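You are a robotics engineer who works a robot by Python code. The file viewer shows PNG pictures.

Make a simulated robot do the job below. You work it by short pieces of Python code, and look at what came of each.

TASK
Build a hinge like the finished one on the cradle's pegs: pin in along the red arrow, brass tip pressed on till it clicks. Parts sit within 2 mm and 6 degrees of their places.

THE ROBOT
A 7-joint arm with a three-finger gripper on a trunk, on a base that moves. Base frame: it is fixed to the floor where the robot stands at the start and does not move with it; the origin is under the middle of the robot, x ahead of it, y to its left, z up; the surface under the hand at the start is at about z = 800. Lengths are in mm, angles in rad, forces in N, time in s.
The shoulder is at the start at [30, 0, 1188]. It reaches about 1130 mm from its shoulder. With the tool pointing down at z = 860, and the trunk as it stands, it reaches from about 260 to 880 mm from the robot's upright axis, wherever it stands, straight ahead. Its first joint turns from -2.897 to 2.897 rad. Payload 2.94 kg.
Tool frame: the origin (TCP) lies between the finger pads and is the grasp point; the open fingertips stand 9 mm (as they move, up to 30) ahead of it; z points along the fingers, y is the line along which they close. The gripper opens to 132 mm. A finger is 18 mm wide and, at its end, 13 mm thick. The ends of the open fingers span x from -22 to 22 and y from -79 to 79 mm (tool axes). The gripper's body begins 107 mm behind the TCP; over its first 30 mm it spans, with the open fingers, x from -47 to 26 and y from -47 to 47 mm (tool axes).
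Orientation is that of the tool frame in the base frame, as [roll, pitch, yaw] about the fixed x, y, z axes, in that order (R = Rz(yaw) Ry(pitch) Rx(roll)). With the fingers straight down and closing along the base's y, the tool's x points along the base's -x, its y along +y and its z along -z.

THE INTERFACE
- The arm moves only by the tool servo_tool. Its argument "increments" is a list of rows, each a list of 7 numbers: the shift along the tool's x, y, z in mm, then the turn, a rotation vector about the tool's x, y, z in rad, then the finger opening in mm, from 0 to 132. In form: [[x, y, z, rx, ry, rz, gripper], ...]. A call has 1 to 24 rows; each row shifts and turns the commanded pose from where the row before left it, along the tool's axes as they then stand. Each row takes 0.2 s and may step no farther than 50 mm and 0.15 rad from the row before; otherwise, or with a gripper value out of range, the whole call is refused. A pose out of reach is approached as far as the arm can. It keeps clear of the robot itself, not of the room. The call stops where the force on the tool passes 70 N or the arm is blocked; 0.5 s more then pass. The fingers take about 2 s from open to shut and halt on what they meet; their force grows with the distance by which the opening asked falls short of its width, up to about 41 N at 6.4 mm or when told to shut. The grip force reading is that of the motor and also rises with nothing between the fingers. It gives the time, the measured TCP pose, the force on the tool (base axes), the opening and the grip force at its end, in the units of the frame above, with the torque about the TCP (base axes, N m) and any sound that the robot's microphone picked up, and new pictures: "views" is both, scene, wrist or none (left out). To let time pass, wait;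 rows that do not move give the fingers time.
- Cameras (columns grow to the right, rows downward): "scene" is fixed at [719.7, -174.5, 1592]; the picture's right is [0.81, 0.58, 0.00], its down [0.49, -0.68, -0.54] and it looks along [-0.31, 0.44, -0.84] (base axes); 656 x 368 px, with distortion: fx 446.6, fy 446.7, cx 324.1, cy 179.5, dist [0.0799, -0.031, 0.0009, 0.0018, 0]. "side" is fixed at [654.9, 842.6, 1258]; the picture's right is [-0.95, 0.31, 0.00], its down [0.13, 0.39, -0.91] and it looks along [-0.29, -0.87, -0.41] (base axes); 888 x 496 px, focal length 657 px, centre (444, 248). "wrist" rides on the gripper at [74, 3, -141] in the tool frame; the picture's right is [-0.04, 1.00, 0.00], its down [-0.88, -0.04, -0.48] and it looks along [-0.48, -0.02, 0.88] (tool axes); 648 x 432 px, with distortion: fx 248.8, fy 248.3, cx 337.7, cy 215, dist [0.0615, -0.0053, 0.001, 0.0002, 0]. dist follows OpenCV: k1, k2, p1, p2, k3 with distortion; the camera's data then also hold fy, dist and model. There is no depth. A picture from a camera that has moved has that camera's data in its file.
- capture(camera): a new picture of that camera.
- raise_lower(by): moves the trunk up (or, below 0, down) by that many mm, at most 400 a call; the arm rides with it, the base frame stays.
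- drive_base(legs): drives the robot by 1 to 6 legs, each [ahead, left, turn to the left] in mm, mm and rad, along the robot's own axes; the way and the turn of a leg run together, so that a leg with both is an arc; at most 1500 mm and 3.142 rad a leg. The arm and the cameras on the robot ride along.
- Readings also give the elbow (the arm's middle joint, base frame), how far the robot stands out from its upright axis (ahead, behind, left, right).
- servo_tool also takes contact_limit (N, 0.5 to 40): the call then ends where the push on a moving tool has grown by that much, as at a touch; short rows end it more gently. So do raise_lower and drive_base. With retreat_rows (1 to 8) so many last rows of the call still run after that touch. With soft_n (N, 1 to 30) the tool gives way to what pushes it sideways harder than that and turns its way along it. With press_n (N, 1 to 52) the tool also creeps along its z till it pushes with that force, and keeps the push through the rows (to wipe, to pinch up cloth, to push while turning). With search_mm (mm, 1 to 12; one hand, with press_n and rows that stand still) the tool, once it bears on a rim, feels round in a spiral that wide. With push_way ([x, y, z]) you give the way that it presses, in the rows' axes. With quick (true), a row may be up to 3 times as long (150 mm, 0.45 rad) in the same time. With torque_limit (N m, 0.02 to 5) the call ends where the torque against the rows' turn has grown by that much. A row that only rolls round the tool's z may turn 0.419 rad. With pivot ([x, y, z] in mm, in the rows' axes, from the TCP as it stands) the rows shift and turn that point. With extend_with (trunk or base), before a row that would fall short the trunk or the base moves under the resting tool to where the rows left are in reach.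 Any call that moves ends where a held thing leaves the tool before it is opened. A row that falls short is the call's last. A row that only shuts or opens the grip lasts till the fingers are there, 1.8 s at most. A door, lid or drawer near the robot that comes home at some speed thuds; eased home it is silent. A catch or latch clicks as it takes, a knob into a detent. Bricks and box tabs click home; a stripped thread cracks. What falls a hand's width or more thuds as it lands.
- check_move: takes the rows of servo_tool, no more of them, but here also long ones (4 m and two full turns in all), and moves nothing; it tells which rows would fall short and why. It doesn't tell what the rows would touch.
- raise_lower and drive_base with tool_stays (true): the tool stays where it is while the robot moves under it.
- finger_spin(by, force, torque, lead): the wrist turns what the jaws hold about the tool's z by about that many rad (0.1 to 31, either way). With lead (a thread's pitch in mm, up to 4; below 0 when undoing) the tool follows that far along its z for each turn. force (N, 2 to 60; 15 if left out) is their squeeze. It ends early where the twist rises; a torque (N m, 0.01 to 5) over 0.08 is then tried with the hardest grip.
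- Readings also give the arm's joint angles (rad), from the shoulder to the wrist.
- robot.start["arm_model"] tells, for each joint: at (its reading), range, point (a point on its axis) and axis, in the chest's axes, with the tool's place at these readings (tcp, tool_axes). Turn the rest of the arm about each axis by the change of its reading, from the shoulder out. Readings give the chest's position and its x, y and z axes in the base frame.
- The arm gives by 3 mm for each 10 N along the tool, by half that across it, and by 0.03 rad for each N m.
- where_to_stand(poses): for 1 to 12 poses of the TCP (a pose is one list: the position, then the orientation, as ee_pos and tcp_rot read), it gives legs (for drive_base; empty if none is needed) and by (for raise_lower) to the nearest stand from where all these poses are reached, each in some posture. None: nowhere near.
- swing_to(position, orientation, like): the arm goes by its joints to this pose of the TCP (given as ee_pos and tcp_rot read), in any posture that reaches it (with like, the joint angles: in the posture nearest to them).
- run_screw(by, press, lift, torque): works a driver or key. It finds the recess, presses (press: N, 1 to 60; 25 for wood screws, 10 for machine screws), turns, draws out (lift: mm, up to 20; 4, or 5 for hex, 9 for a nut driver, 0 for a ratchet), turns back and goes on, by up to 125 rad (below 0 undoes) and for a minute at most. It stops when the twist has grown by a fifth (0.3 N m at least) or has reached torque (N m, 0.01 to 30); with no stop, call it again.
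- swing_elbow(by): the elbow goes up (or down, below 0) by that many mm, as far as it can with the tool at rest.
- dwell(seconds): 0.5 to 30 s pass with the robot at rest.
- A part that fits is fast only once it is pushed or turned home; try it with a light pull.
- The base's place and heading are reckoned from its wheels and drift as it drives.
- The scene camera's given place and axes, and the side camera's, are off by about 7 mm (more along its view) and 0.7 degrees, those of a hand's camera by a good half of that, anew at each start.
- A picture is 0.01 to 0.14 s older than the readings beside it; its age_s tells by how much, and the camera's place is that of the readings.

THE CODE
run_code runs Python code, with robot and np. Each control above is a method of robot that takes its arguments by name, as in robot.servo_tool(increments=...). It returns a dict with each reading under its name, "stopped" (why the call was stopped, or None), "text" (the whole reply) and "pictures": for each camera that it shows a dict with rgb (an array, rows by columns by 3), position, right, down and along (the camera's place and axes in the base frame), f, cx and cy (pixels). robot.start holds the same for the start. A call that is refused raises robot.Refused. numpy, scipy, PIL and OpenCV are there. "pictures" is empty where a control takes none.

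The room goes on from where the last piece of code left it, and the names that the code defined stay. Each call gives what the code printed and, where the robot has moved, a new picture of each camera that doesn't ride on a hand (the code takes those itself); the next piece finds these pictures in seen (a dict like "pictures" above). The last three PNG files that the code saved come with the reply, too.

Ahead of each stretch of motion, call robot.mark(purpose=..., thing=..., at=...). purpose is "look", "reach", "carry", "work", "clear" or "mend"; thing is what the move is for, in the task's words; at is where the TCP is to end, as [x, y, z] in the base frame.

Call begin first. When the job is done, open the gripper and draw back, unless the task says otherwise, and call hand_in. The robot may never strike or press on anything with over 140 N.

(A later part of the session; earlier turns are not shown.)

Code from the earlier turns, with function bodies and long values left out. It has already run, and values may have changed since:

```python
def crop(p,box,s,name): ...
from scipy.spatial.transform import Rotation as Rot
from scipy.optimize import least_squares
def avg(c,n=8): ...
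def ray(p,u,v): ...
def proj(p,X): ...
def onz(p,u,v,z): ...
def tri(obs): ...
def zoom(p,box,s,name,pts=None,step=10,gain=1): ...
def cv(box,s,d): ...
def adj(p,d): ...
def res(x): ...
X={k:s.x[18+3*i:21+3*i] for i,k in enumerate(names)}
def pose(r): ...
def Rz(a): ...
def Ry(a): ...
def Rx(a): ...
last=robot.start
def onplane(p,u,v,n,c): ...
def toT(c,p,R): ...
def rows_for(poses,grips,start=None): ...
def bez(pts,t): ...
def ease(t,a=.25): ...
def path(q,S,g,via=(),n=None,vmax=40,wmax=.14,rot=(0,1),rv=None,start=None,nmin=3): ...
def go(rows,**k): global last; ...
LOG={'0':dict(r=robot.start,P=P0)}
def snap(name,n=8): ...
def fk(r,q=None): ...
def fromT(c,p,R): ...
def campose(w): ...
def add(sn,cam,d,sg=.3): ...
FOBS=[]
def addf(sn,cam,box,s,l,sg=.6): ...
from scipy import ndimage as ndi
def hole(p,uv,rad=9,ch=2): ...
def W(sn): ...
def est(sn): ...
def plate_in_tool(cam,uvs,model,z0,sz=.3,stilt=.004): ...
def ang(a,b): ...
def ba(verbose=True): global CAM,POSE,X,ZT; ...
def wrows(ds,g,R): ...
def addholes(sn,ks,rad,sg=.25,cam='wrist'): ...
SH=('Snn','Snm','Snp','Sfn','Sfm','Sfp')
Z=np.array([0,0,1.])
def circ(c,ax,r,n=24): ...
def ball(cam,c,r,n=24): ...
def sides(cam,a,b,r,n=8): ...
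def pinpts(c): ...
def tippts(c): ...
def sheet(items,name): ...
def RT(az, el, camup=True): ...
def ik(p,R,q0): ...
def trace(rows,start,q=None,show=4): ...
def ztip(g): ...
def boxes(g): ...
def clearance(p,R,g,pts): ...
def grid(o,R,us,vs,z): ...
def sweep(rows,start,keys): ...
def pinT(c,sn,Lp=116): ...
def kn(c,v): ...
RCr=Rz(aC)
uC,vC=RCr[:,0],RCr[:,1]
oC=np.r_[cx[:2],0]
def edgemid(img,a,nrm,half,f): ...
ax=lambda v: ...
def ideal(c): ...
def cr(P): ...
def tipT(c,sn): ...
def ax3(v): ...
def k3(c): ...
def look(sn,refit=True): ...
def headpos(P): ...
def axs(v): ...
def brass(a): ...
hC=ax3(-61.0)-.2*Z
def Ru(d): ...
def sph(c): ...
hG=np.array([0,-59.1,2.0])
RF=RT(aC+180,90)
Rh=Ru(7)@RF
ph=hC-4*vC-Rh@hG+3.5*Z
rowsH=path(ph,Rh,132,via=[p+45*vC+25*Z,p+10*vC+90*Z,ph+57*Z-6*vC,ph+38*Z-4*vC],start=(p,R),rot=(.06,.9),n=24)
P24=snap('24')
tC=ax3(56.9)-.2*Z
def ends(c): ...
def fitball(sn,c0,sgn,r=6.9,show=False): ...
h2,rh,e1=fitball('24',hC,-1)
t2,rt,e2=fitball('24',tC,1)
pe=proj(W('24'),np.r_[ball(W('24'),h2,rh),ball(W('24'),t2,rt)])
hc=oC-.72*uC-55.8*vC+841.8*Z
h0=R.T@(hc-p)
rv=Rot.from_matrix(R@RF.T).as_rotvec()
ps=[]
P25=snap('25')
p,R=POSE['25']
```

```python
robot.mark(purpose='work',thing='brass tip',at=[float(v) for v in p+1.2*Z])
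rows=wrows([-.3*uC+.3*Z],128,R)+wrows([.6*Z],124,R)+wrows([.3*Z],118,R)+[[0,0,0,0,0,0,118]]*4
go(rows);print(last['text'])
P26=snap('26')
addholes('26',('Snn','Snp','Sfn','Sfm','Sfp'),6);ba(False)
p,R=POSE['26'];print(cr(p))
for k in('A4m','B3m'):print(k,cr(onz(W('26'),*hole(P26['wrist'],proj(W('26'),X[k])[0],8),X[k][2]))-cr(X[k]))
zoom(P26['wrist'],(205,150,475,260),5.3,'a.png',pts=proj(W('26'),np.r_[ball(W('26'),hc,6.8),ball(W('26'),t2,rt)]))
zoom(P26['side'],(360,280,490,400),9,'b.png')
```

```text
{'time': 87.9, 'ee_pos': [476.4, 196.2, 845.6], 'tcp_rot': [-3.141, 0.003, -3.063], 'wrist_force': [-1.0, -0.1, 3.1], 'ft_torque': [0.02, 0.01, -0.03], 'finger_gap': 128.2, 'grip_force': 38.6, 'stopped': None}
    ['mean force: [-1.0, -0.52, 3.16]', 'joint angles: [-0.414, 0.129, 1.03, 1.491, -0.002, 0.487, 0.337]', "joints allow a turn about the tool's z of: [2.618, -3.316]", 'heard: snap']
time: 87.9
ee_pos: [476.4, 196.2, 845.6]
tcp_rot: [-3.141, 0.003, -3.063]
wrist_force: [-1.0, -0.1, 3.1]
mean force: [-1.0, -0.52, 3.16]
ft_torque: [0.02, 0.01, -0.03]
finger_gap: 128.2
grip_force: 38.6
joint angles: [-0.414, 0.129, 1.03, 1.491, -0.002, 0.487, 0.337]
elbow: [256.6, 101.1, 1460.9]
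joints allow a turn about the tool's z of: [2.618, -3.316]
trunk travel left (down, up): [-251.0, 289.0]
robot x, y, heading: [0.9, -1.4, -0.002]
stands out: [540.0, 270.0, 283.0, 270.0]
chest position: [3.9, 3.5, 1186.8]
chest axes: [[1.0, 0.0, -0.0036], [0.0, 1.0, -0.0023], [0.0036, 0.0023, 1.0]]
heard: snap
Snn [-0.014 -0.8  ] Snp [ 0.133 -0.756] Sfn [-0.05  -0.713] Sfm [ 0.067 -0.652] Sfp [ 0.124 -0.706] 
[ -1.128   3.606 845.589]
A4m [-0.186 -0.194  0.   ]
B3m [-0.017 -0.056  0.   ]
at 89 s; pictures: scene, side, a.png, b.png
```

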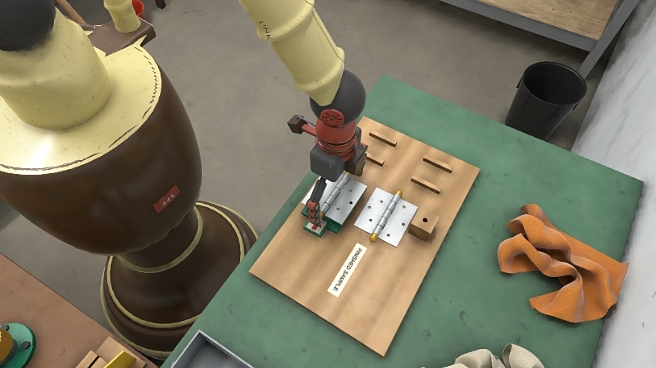

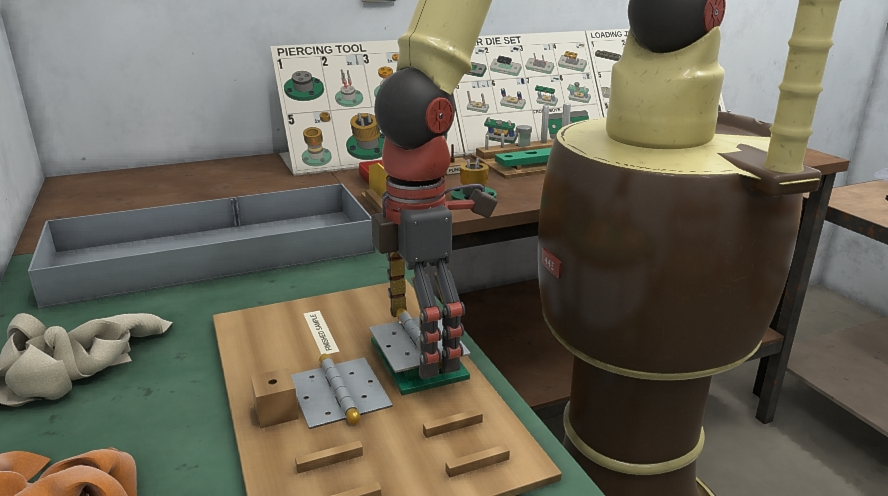

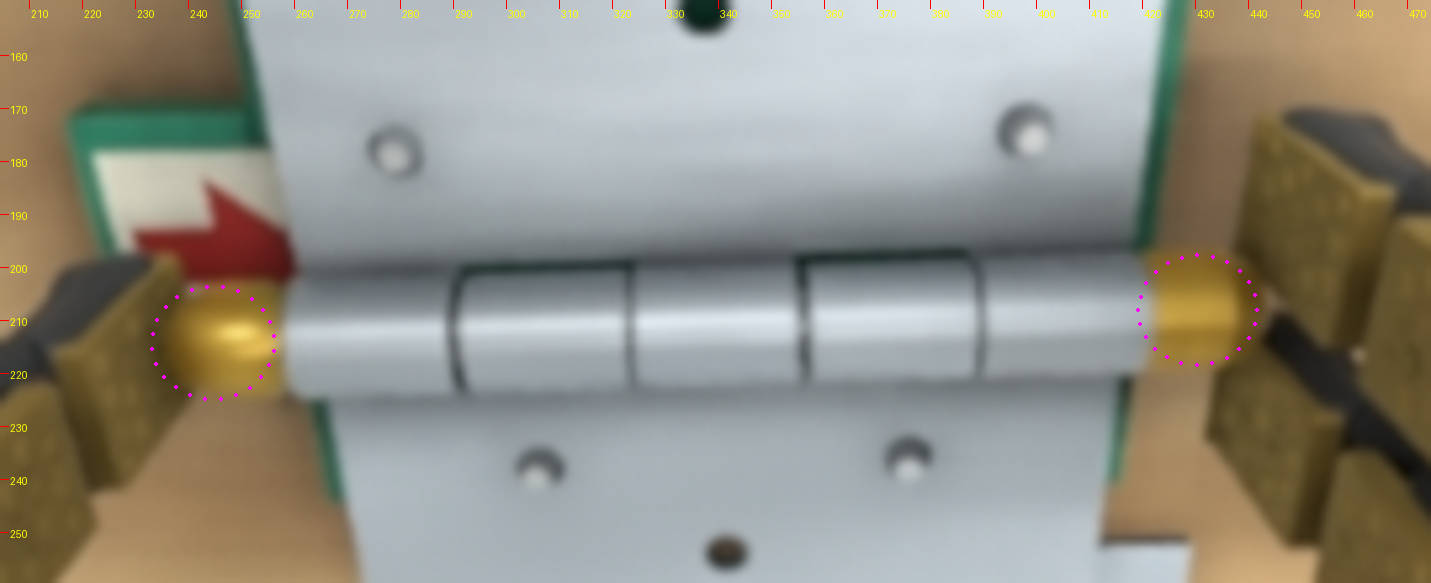

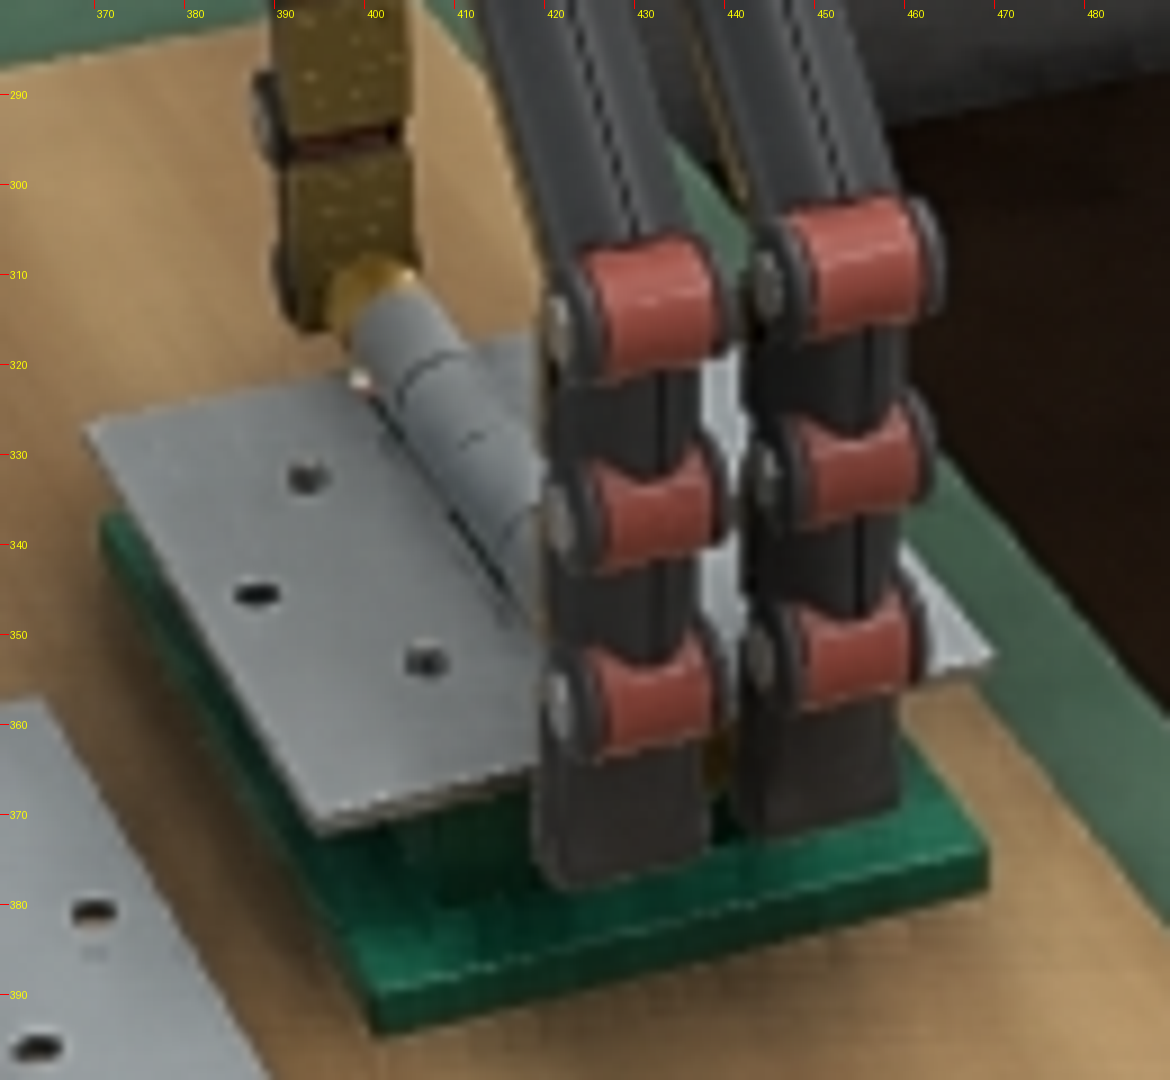

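```python
robot.mark(purpose='clear',thing='hinge',at=[float(v) for v in p+90*Z])
go([[0,0,0,0,0,0,132]])
P27=snap('27')
addholes('27',('Snn','Snp','Sfn','Sfm','Sfp'),6);ba(False)
p,R=POSE['27'];print(cr(p))
def a4(v): return oC-.8*uC+(4.85+v)*vC+841.8*Z
zoom(P27['wrist'],(205,150,475,260),5.3,'a.png',pts=proj(W('27'),np.r_[ball(W('27'),a4(-58.3),6.85),ball(W('27'),a4(57.7),6.85)]))
```

```text
{'time': 90.2, 'ee_pos': [476.8, 196.7, 845.1], 'tcp_rot': [-3.141, 0.003, -3.063], 'wrist_force': [0.0, -0.2, 0.1], 'ft_torque': [-0.02, 0.02, 0.0], 'finger_gap': 132.0, 'grip_force': 0.1, 'stopped': None}
    ['mean force: [-0.7, -0.38, 1.05]', 'joint angles: [-0.414, 0.099, 1.079, 1.454, -0.003, 0.501, 0.337]', "joints allow a turn about the tool's z of: [2.618, -3.316]"]
Snn [-0.262 -1.03 ] Snp [-0.053 -0.995] Sfn [-0.126 -0.833] Sfm [-0.062 -0.787] Sfp [-0.071 -0.855] 
[ -0.642   4.182 845.133]
at 90 s; pictures: scene, side, a.png
```

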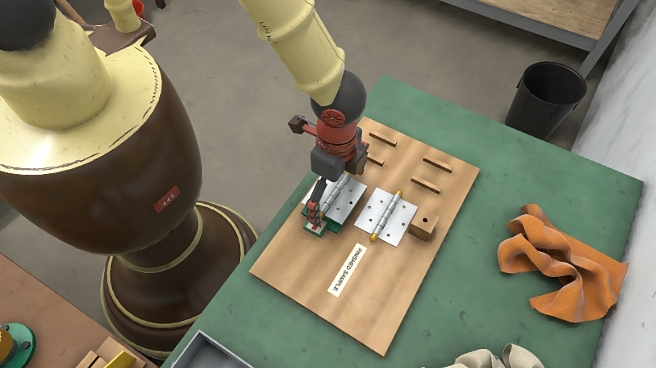

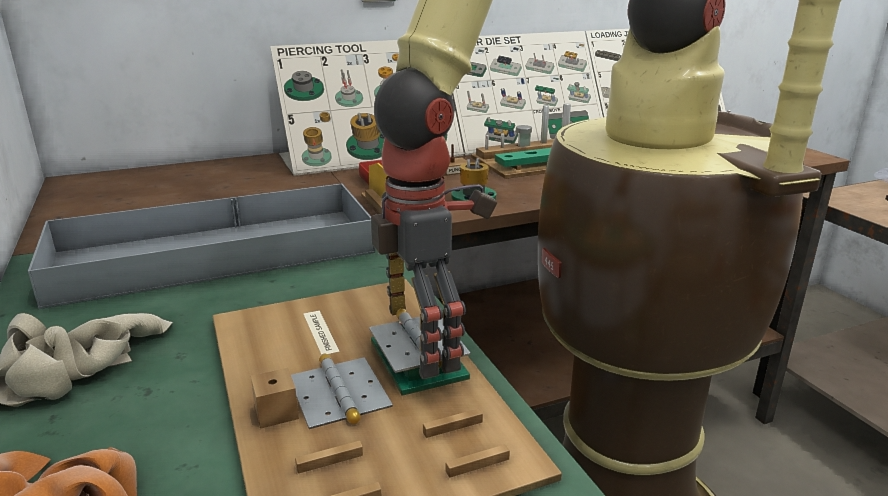

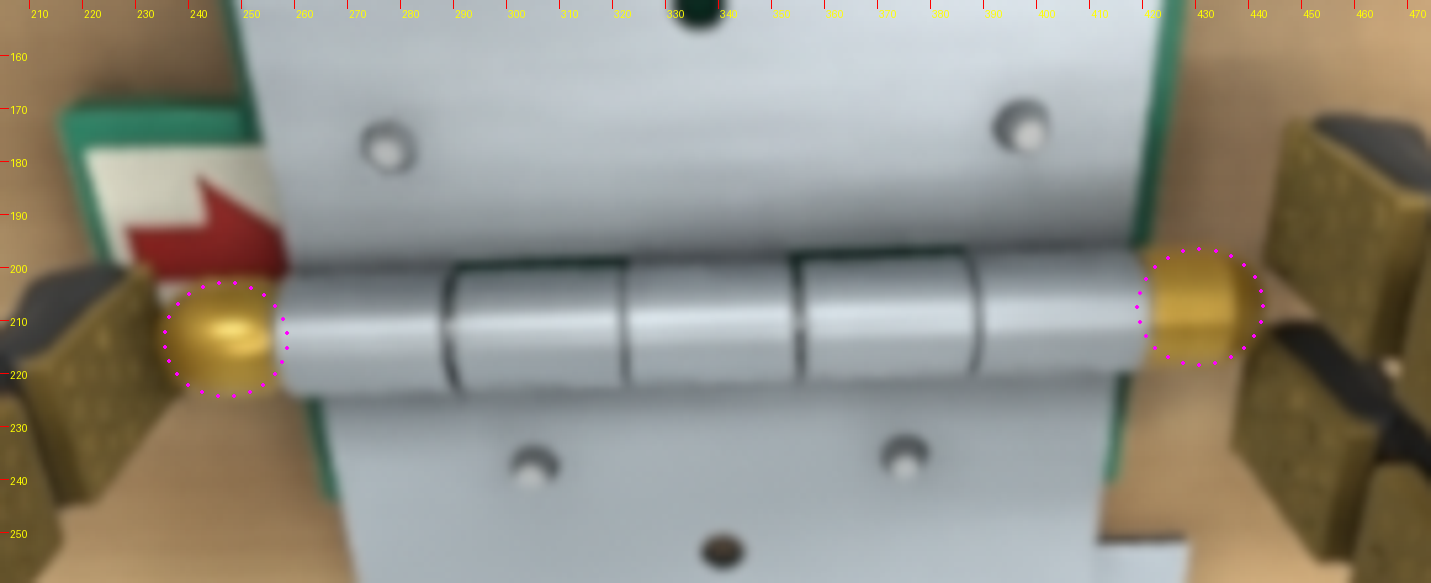

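```python
go(wrows([h*Z for h in(2,4,7,12,18,20,16,8,3)],132,R))
P28=snap('28',16)
addholes('28',SH,5);ba(False)
for k in('A4m','B3m'):
    o=[(c,*hole(P28[n],proj(c,X[k])[0],r)) for n,c,r in(('wrist',W('28'),6),('side',CAM['side'],5),('scene',CAM['scene'],3))];print(k,cr(tri(o)[0]),cr(X[k]))
a,ra,_=fitball('28',a4(-58.3),-1);b,rb,_=fitball('28',a4(57.7),1);print('built',(a-a4(0))@vC-ra,(b-a4(0))@vC+rb)
a,ra,_=fitball('28',axs(-58.3),-1);b,rb,_=fitball('28',axs(57.7),1);print('sample',(a-axs(0))@vC-ra,(b-axs(0))@vC+rb)
zoom(P28['wrist'],(250,105,440,285),7,'a.png')
zoom(P28['side'],(285,295,480,435),7,'b.png')
zoom(P28['scene'],(292,155,425,252),10,'c.png')
```

```text
{'time': 92.4, 'ee_pos': [477.4, 195.2, 935.2], 'tcp_rot': [-3.139, 0.003, -3.063], 'wrist_force': [0.5, 0.3, -0.6], 'ft_torque': [-0.01, 0.01, -0.02], 'finger_gap': 132.0, 'grip_force': 0.1, 'stopped': None}
    ['joint angles: [-0.41, -0.042, 0.99, 1.536, -0.003, 0.651, 0.335]', "joints allow a turn about the tool's z of: [2.618, -3.316]"]
Snn [-0.211  0.495] Snm [-0.306  0.527] Snp [-0.327  0.627] Sfn [-0.219  0.397] Sfm [-0.146  0.355] Sfp [-0.182  0.385] 
A4m [-38.076   4.447 837.755] [-37.686   4.963 837.912]
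B3m [ 36.506   5.016 837.816] [ 36.281   5.006 838.037]
built -65.09506437039427 64.60480416064988
sample -65.33201571776945 65.16316087297149
at 92 s; pictures: scene, side, a.png, b.png, c.png
```

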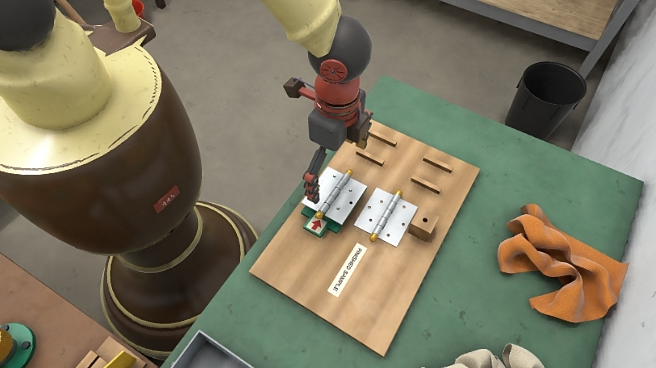

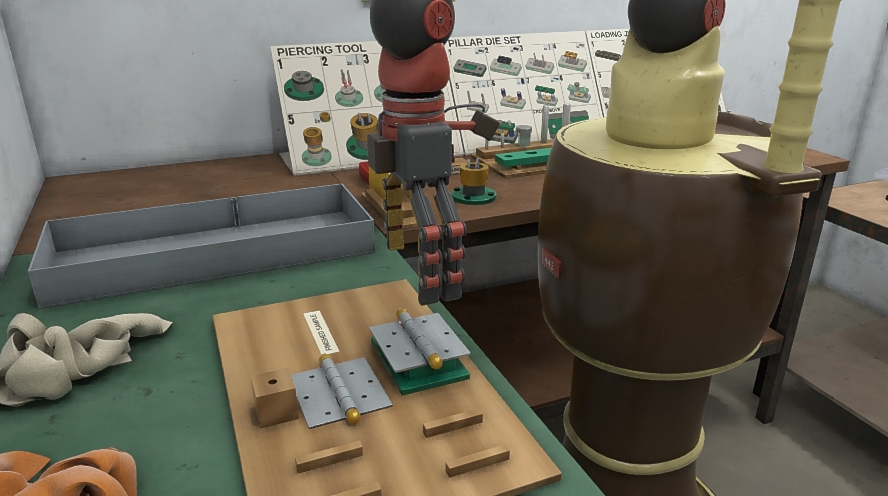

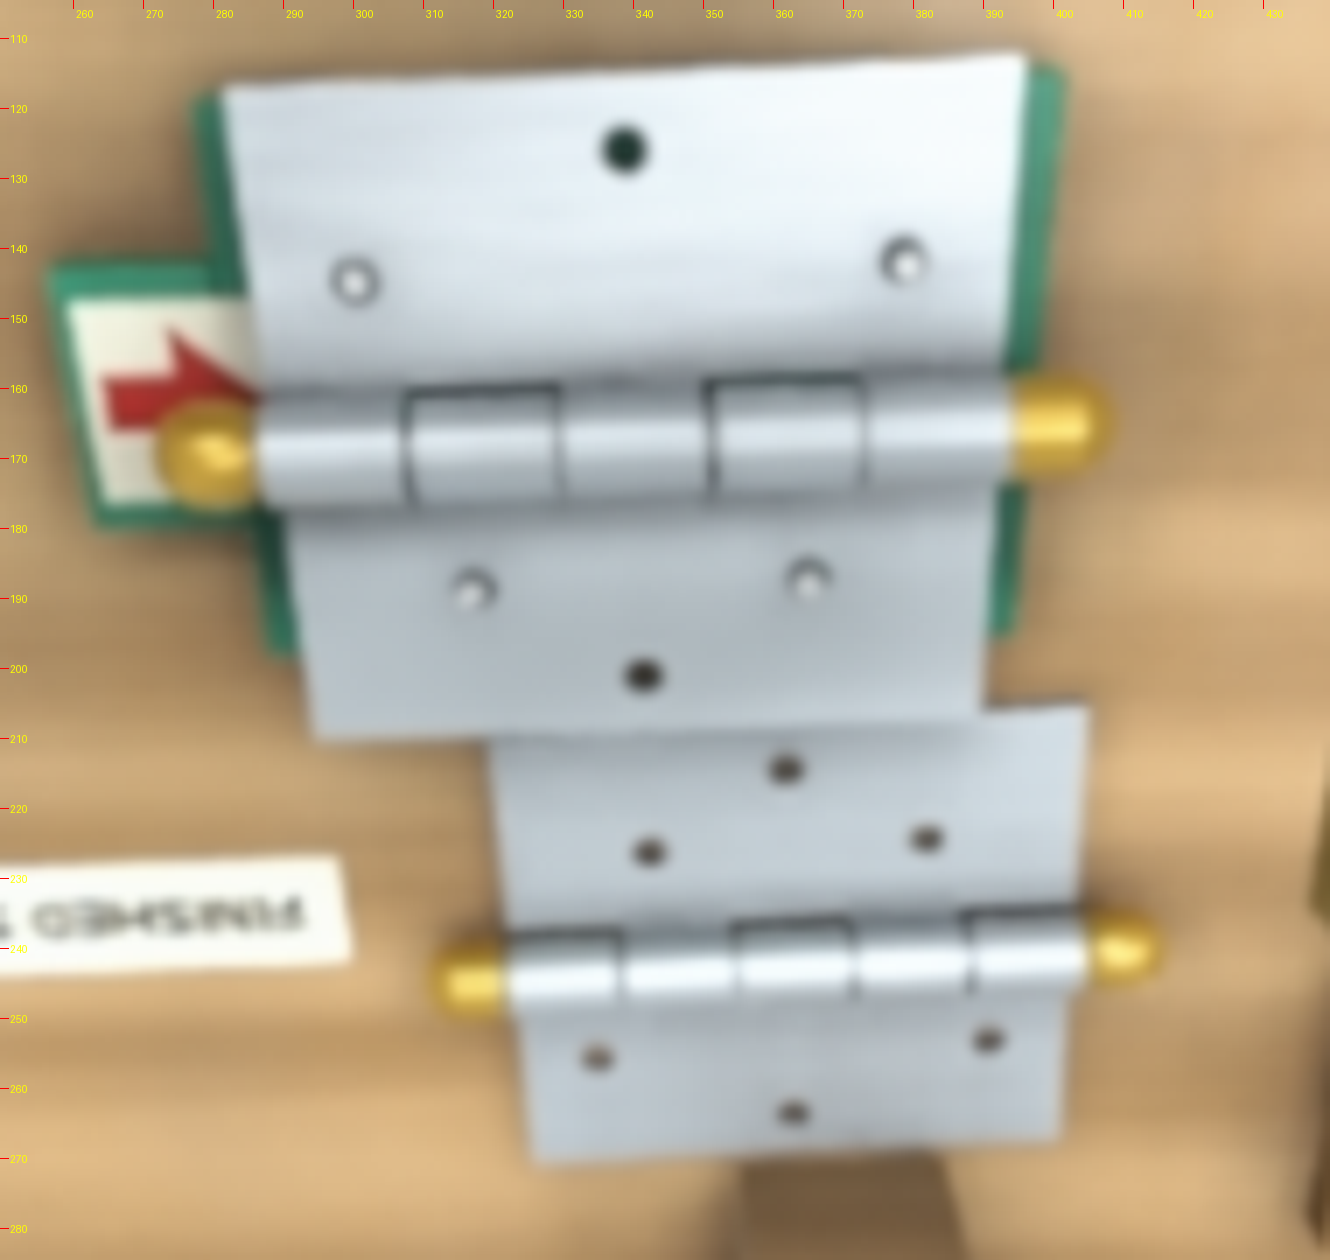

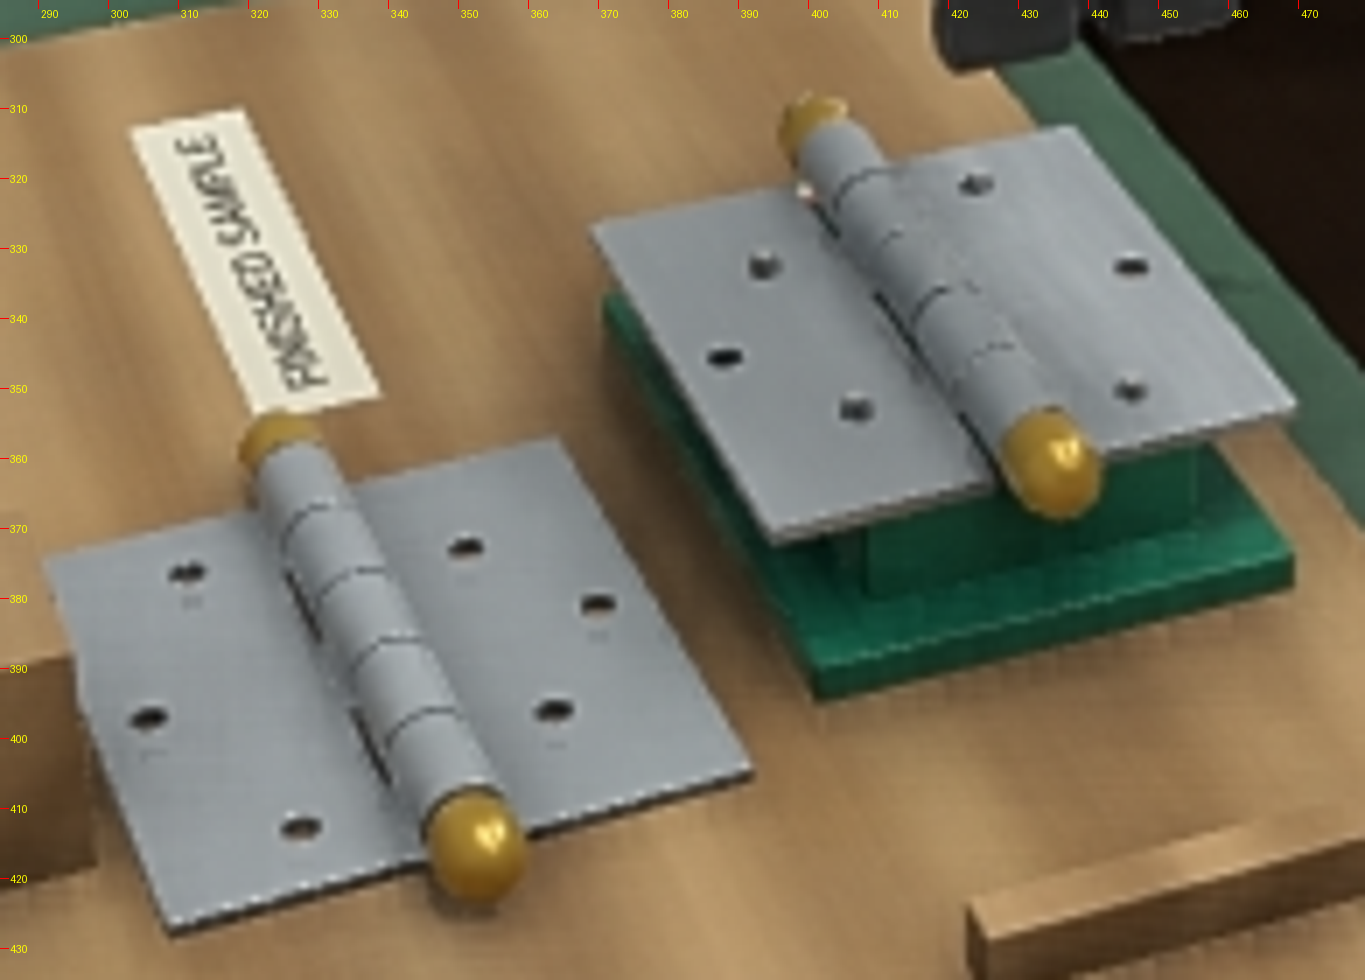

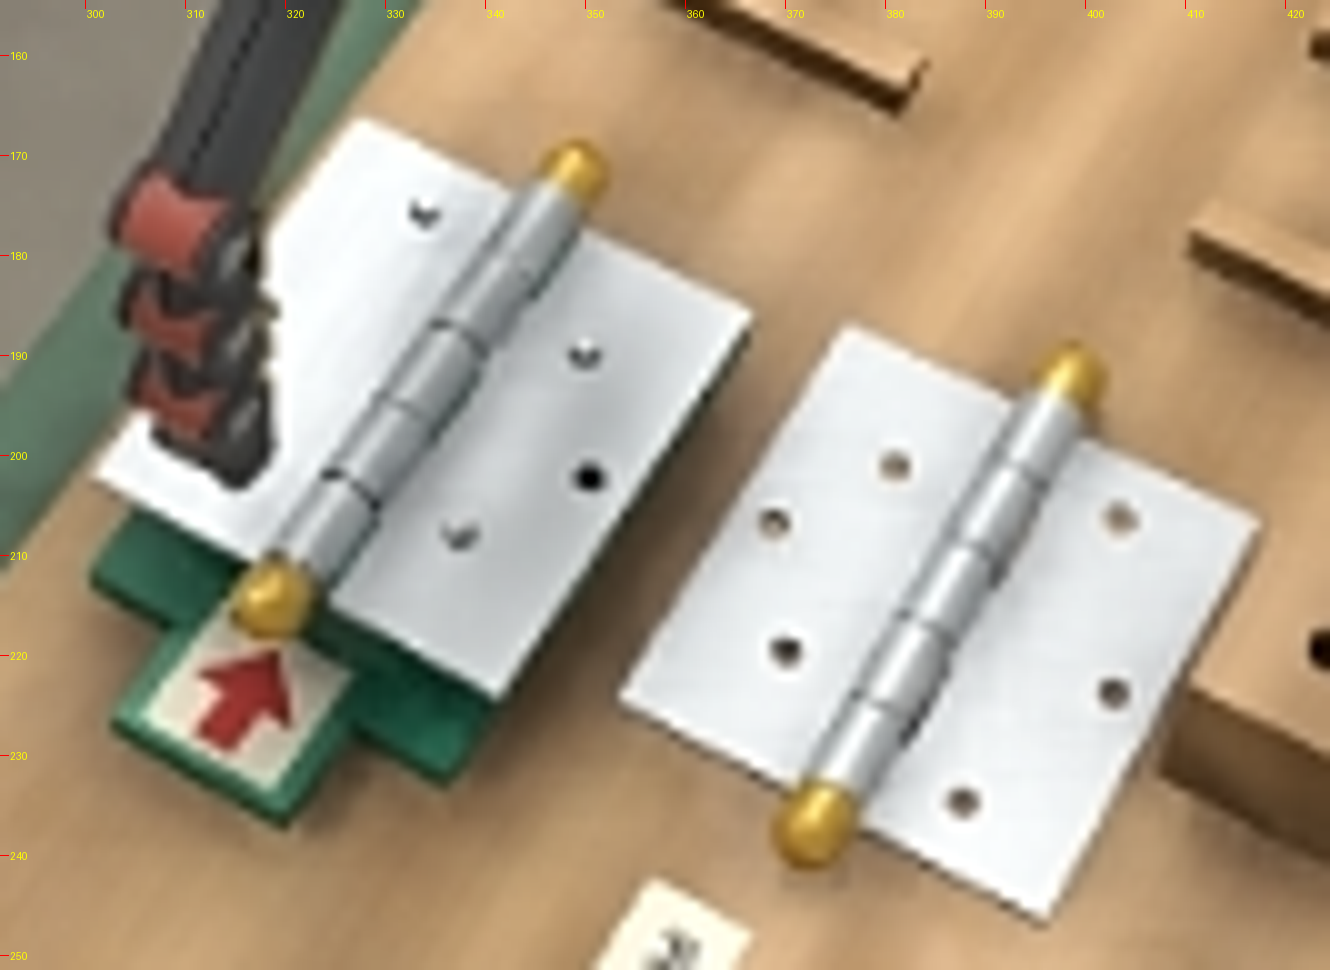

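Request:
hand_in()

```text
Handed in.
```

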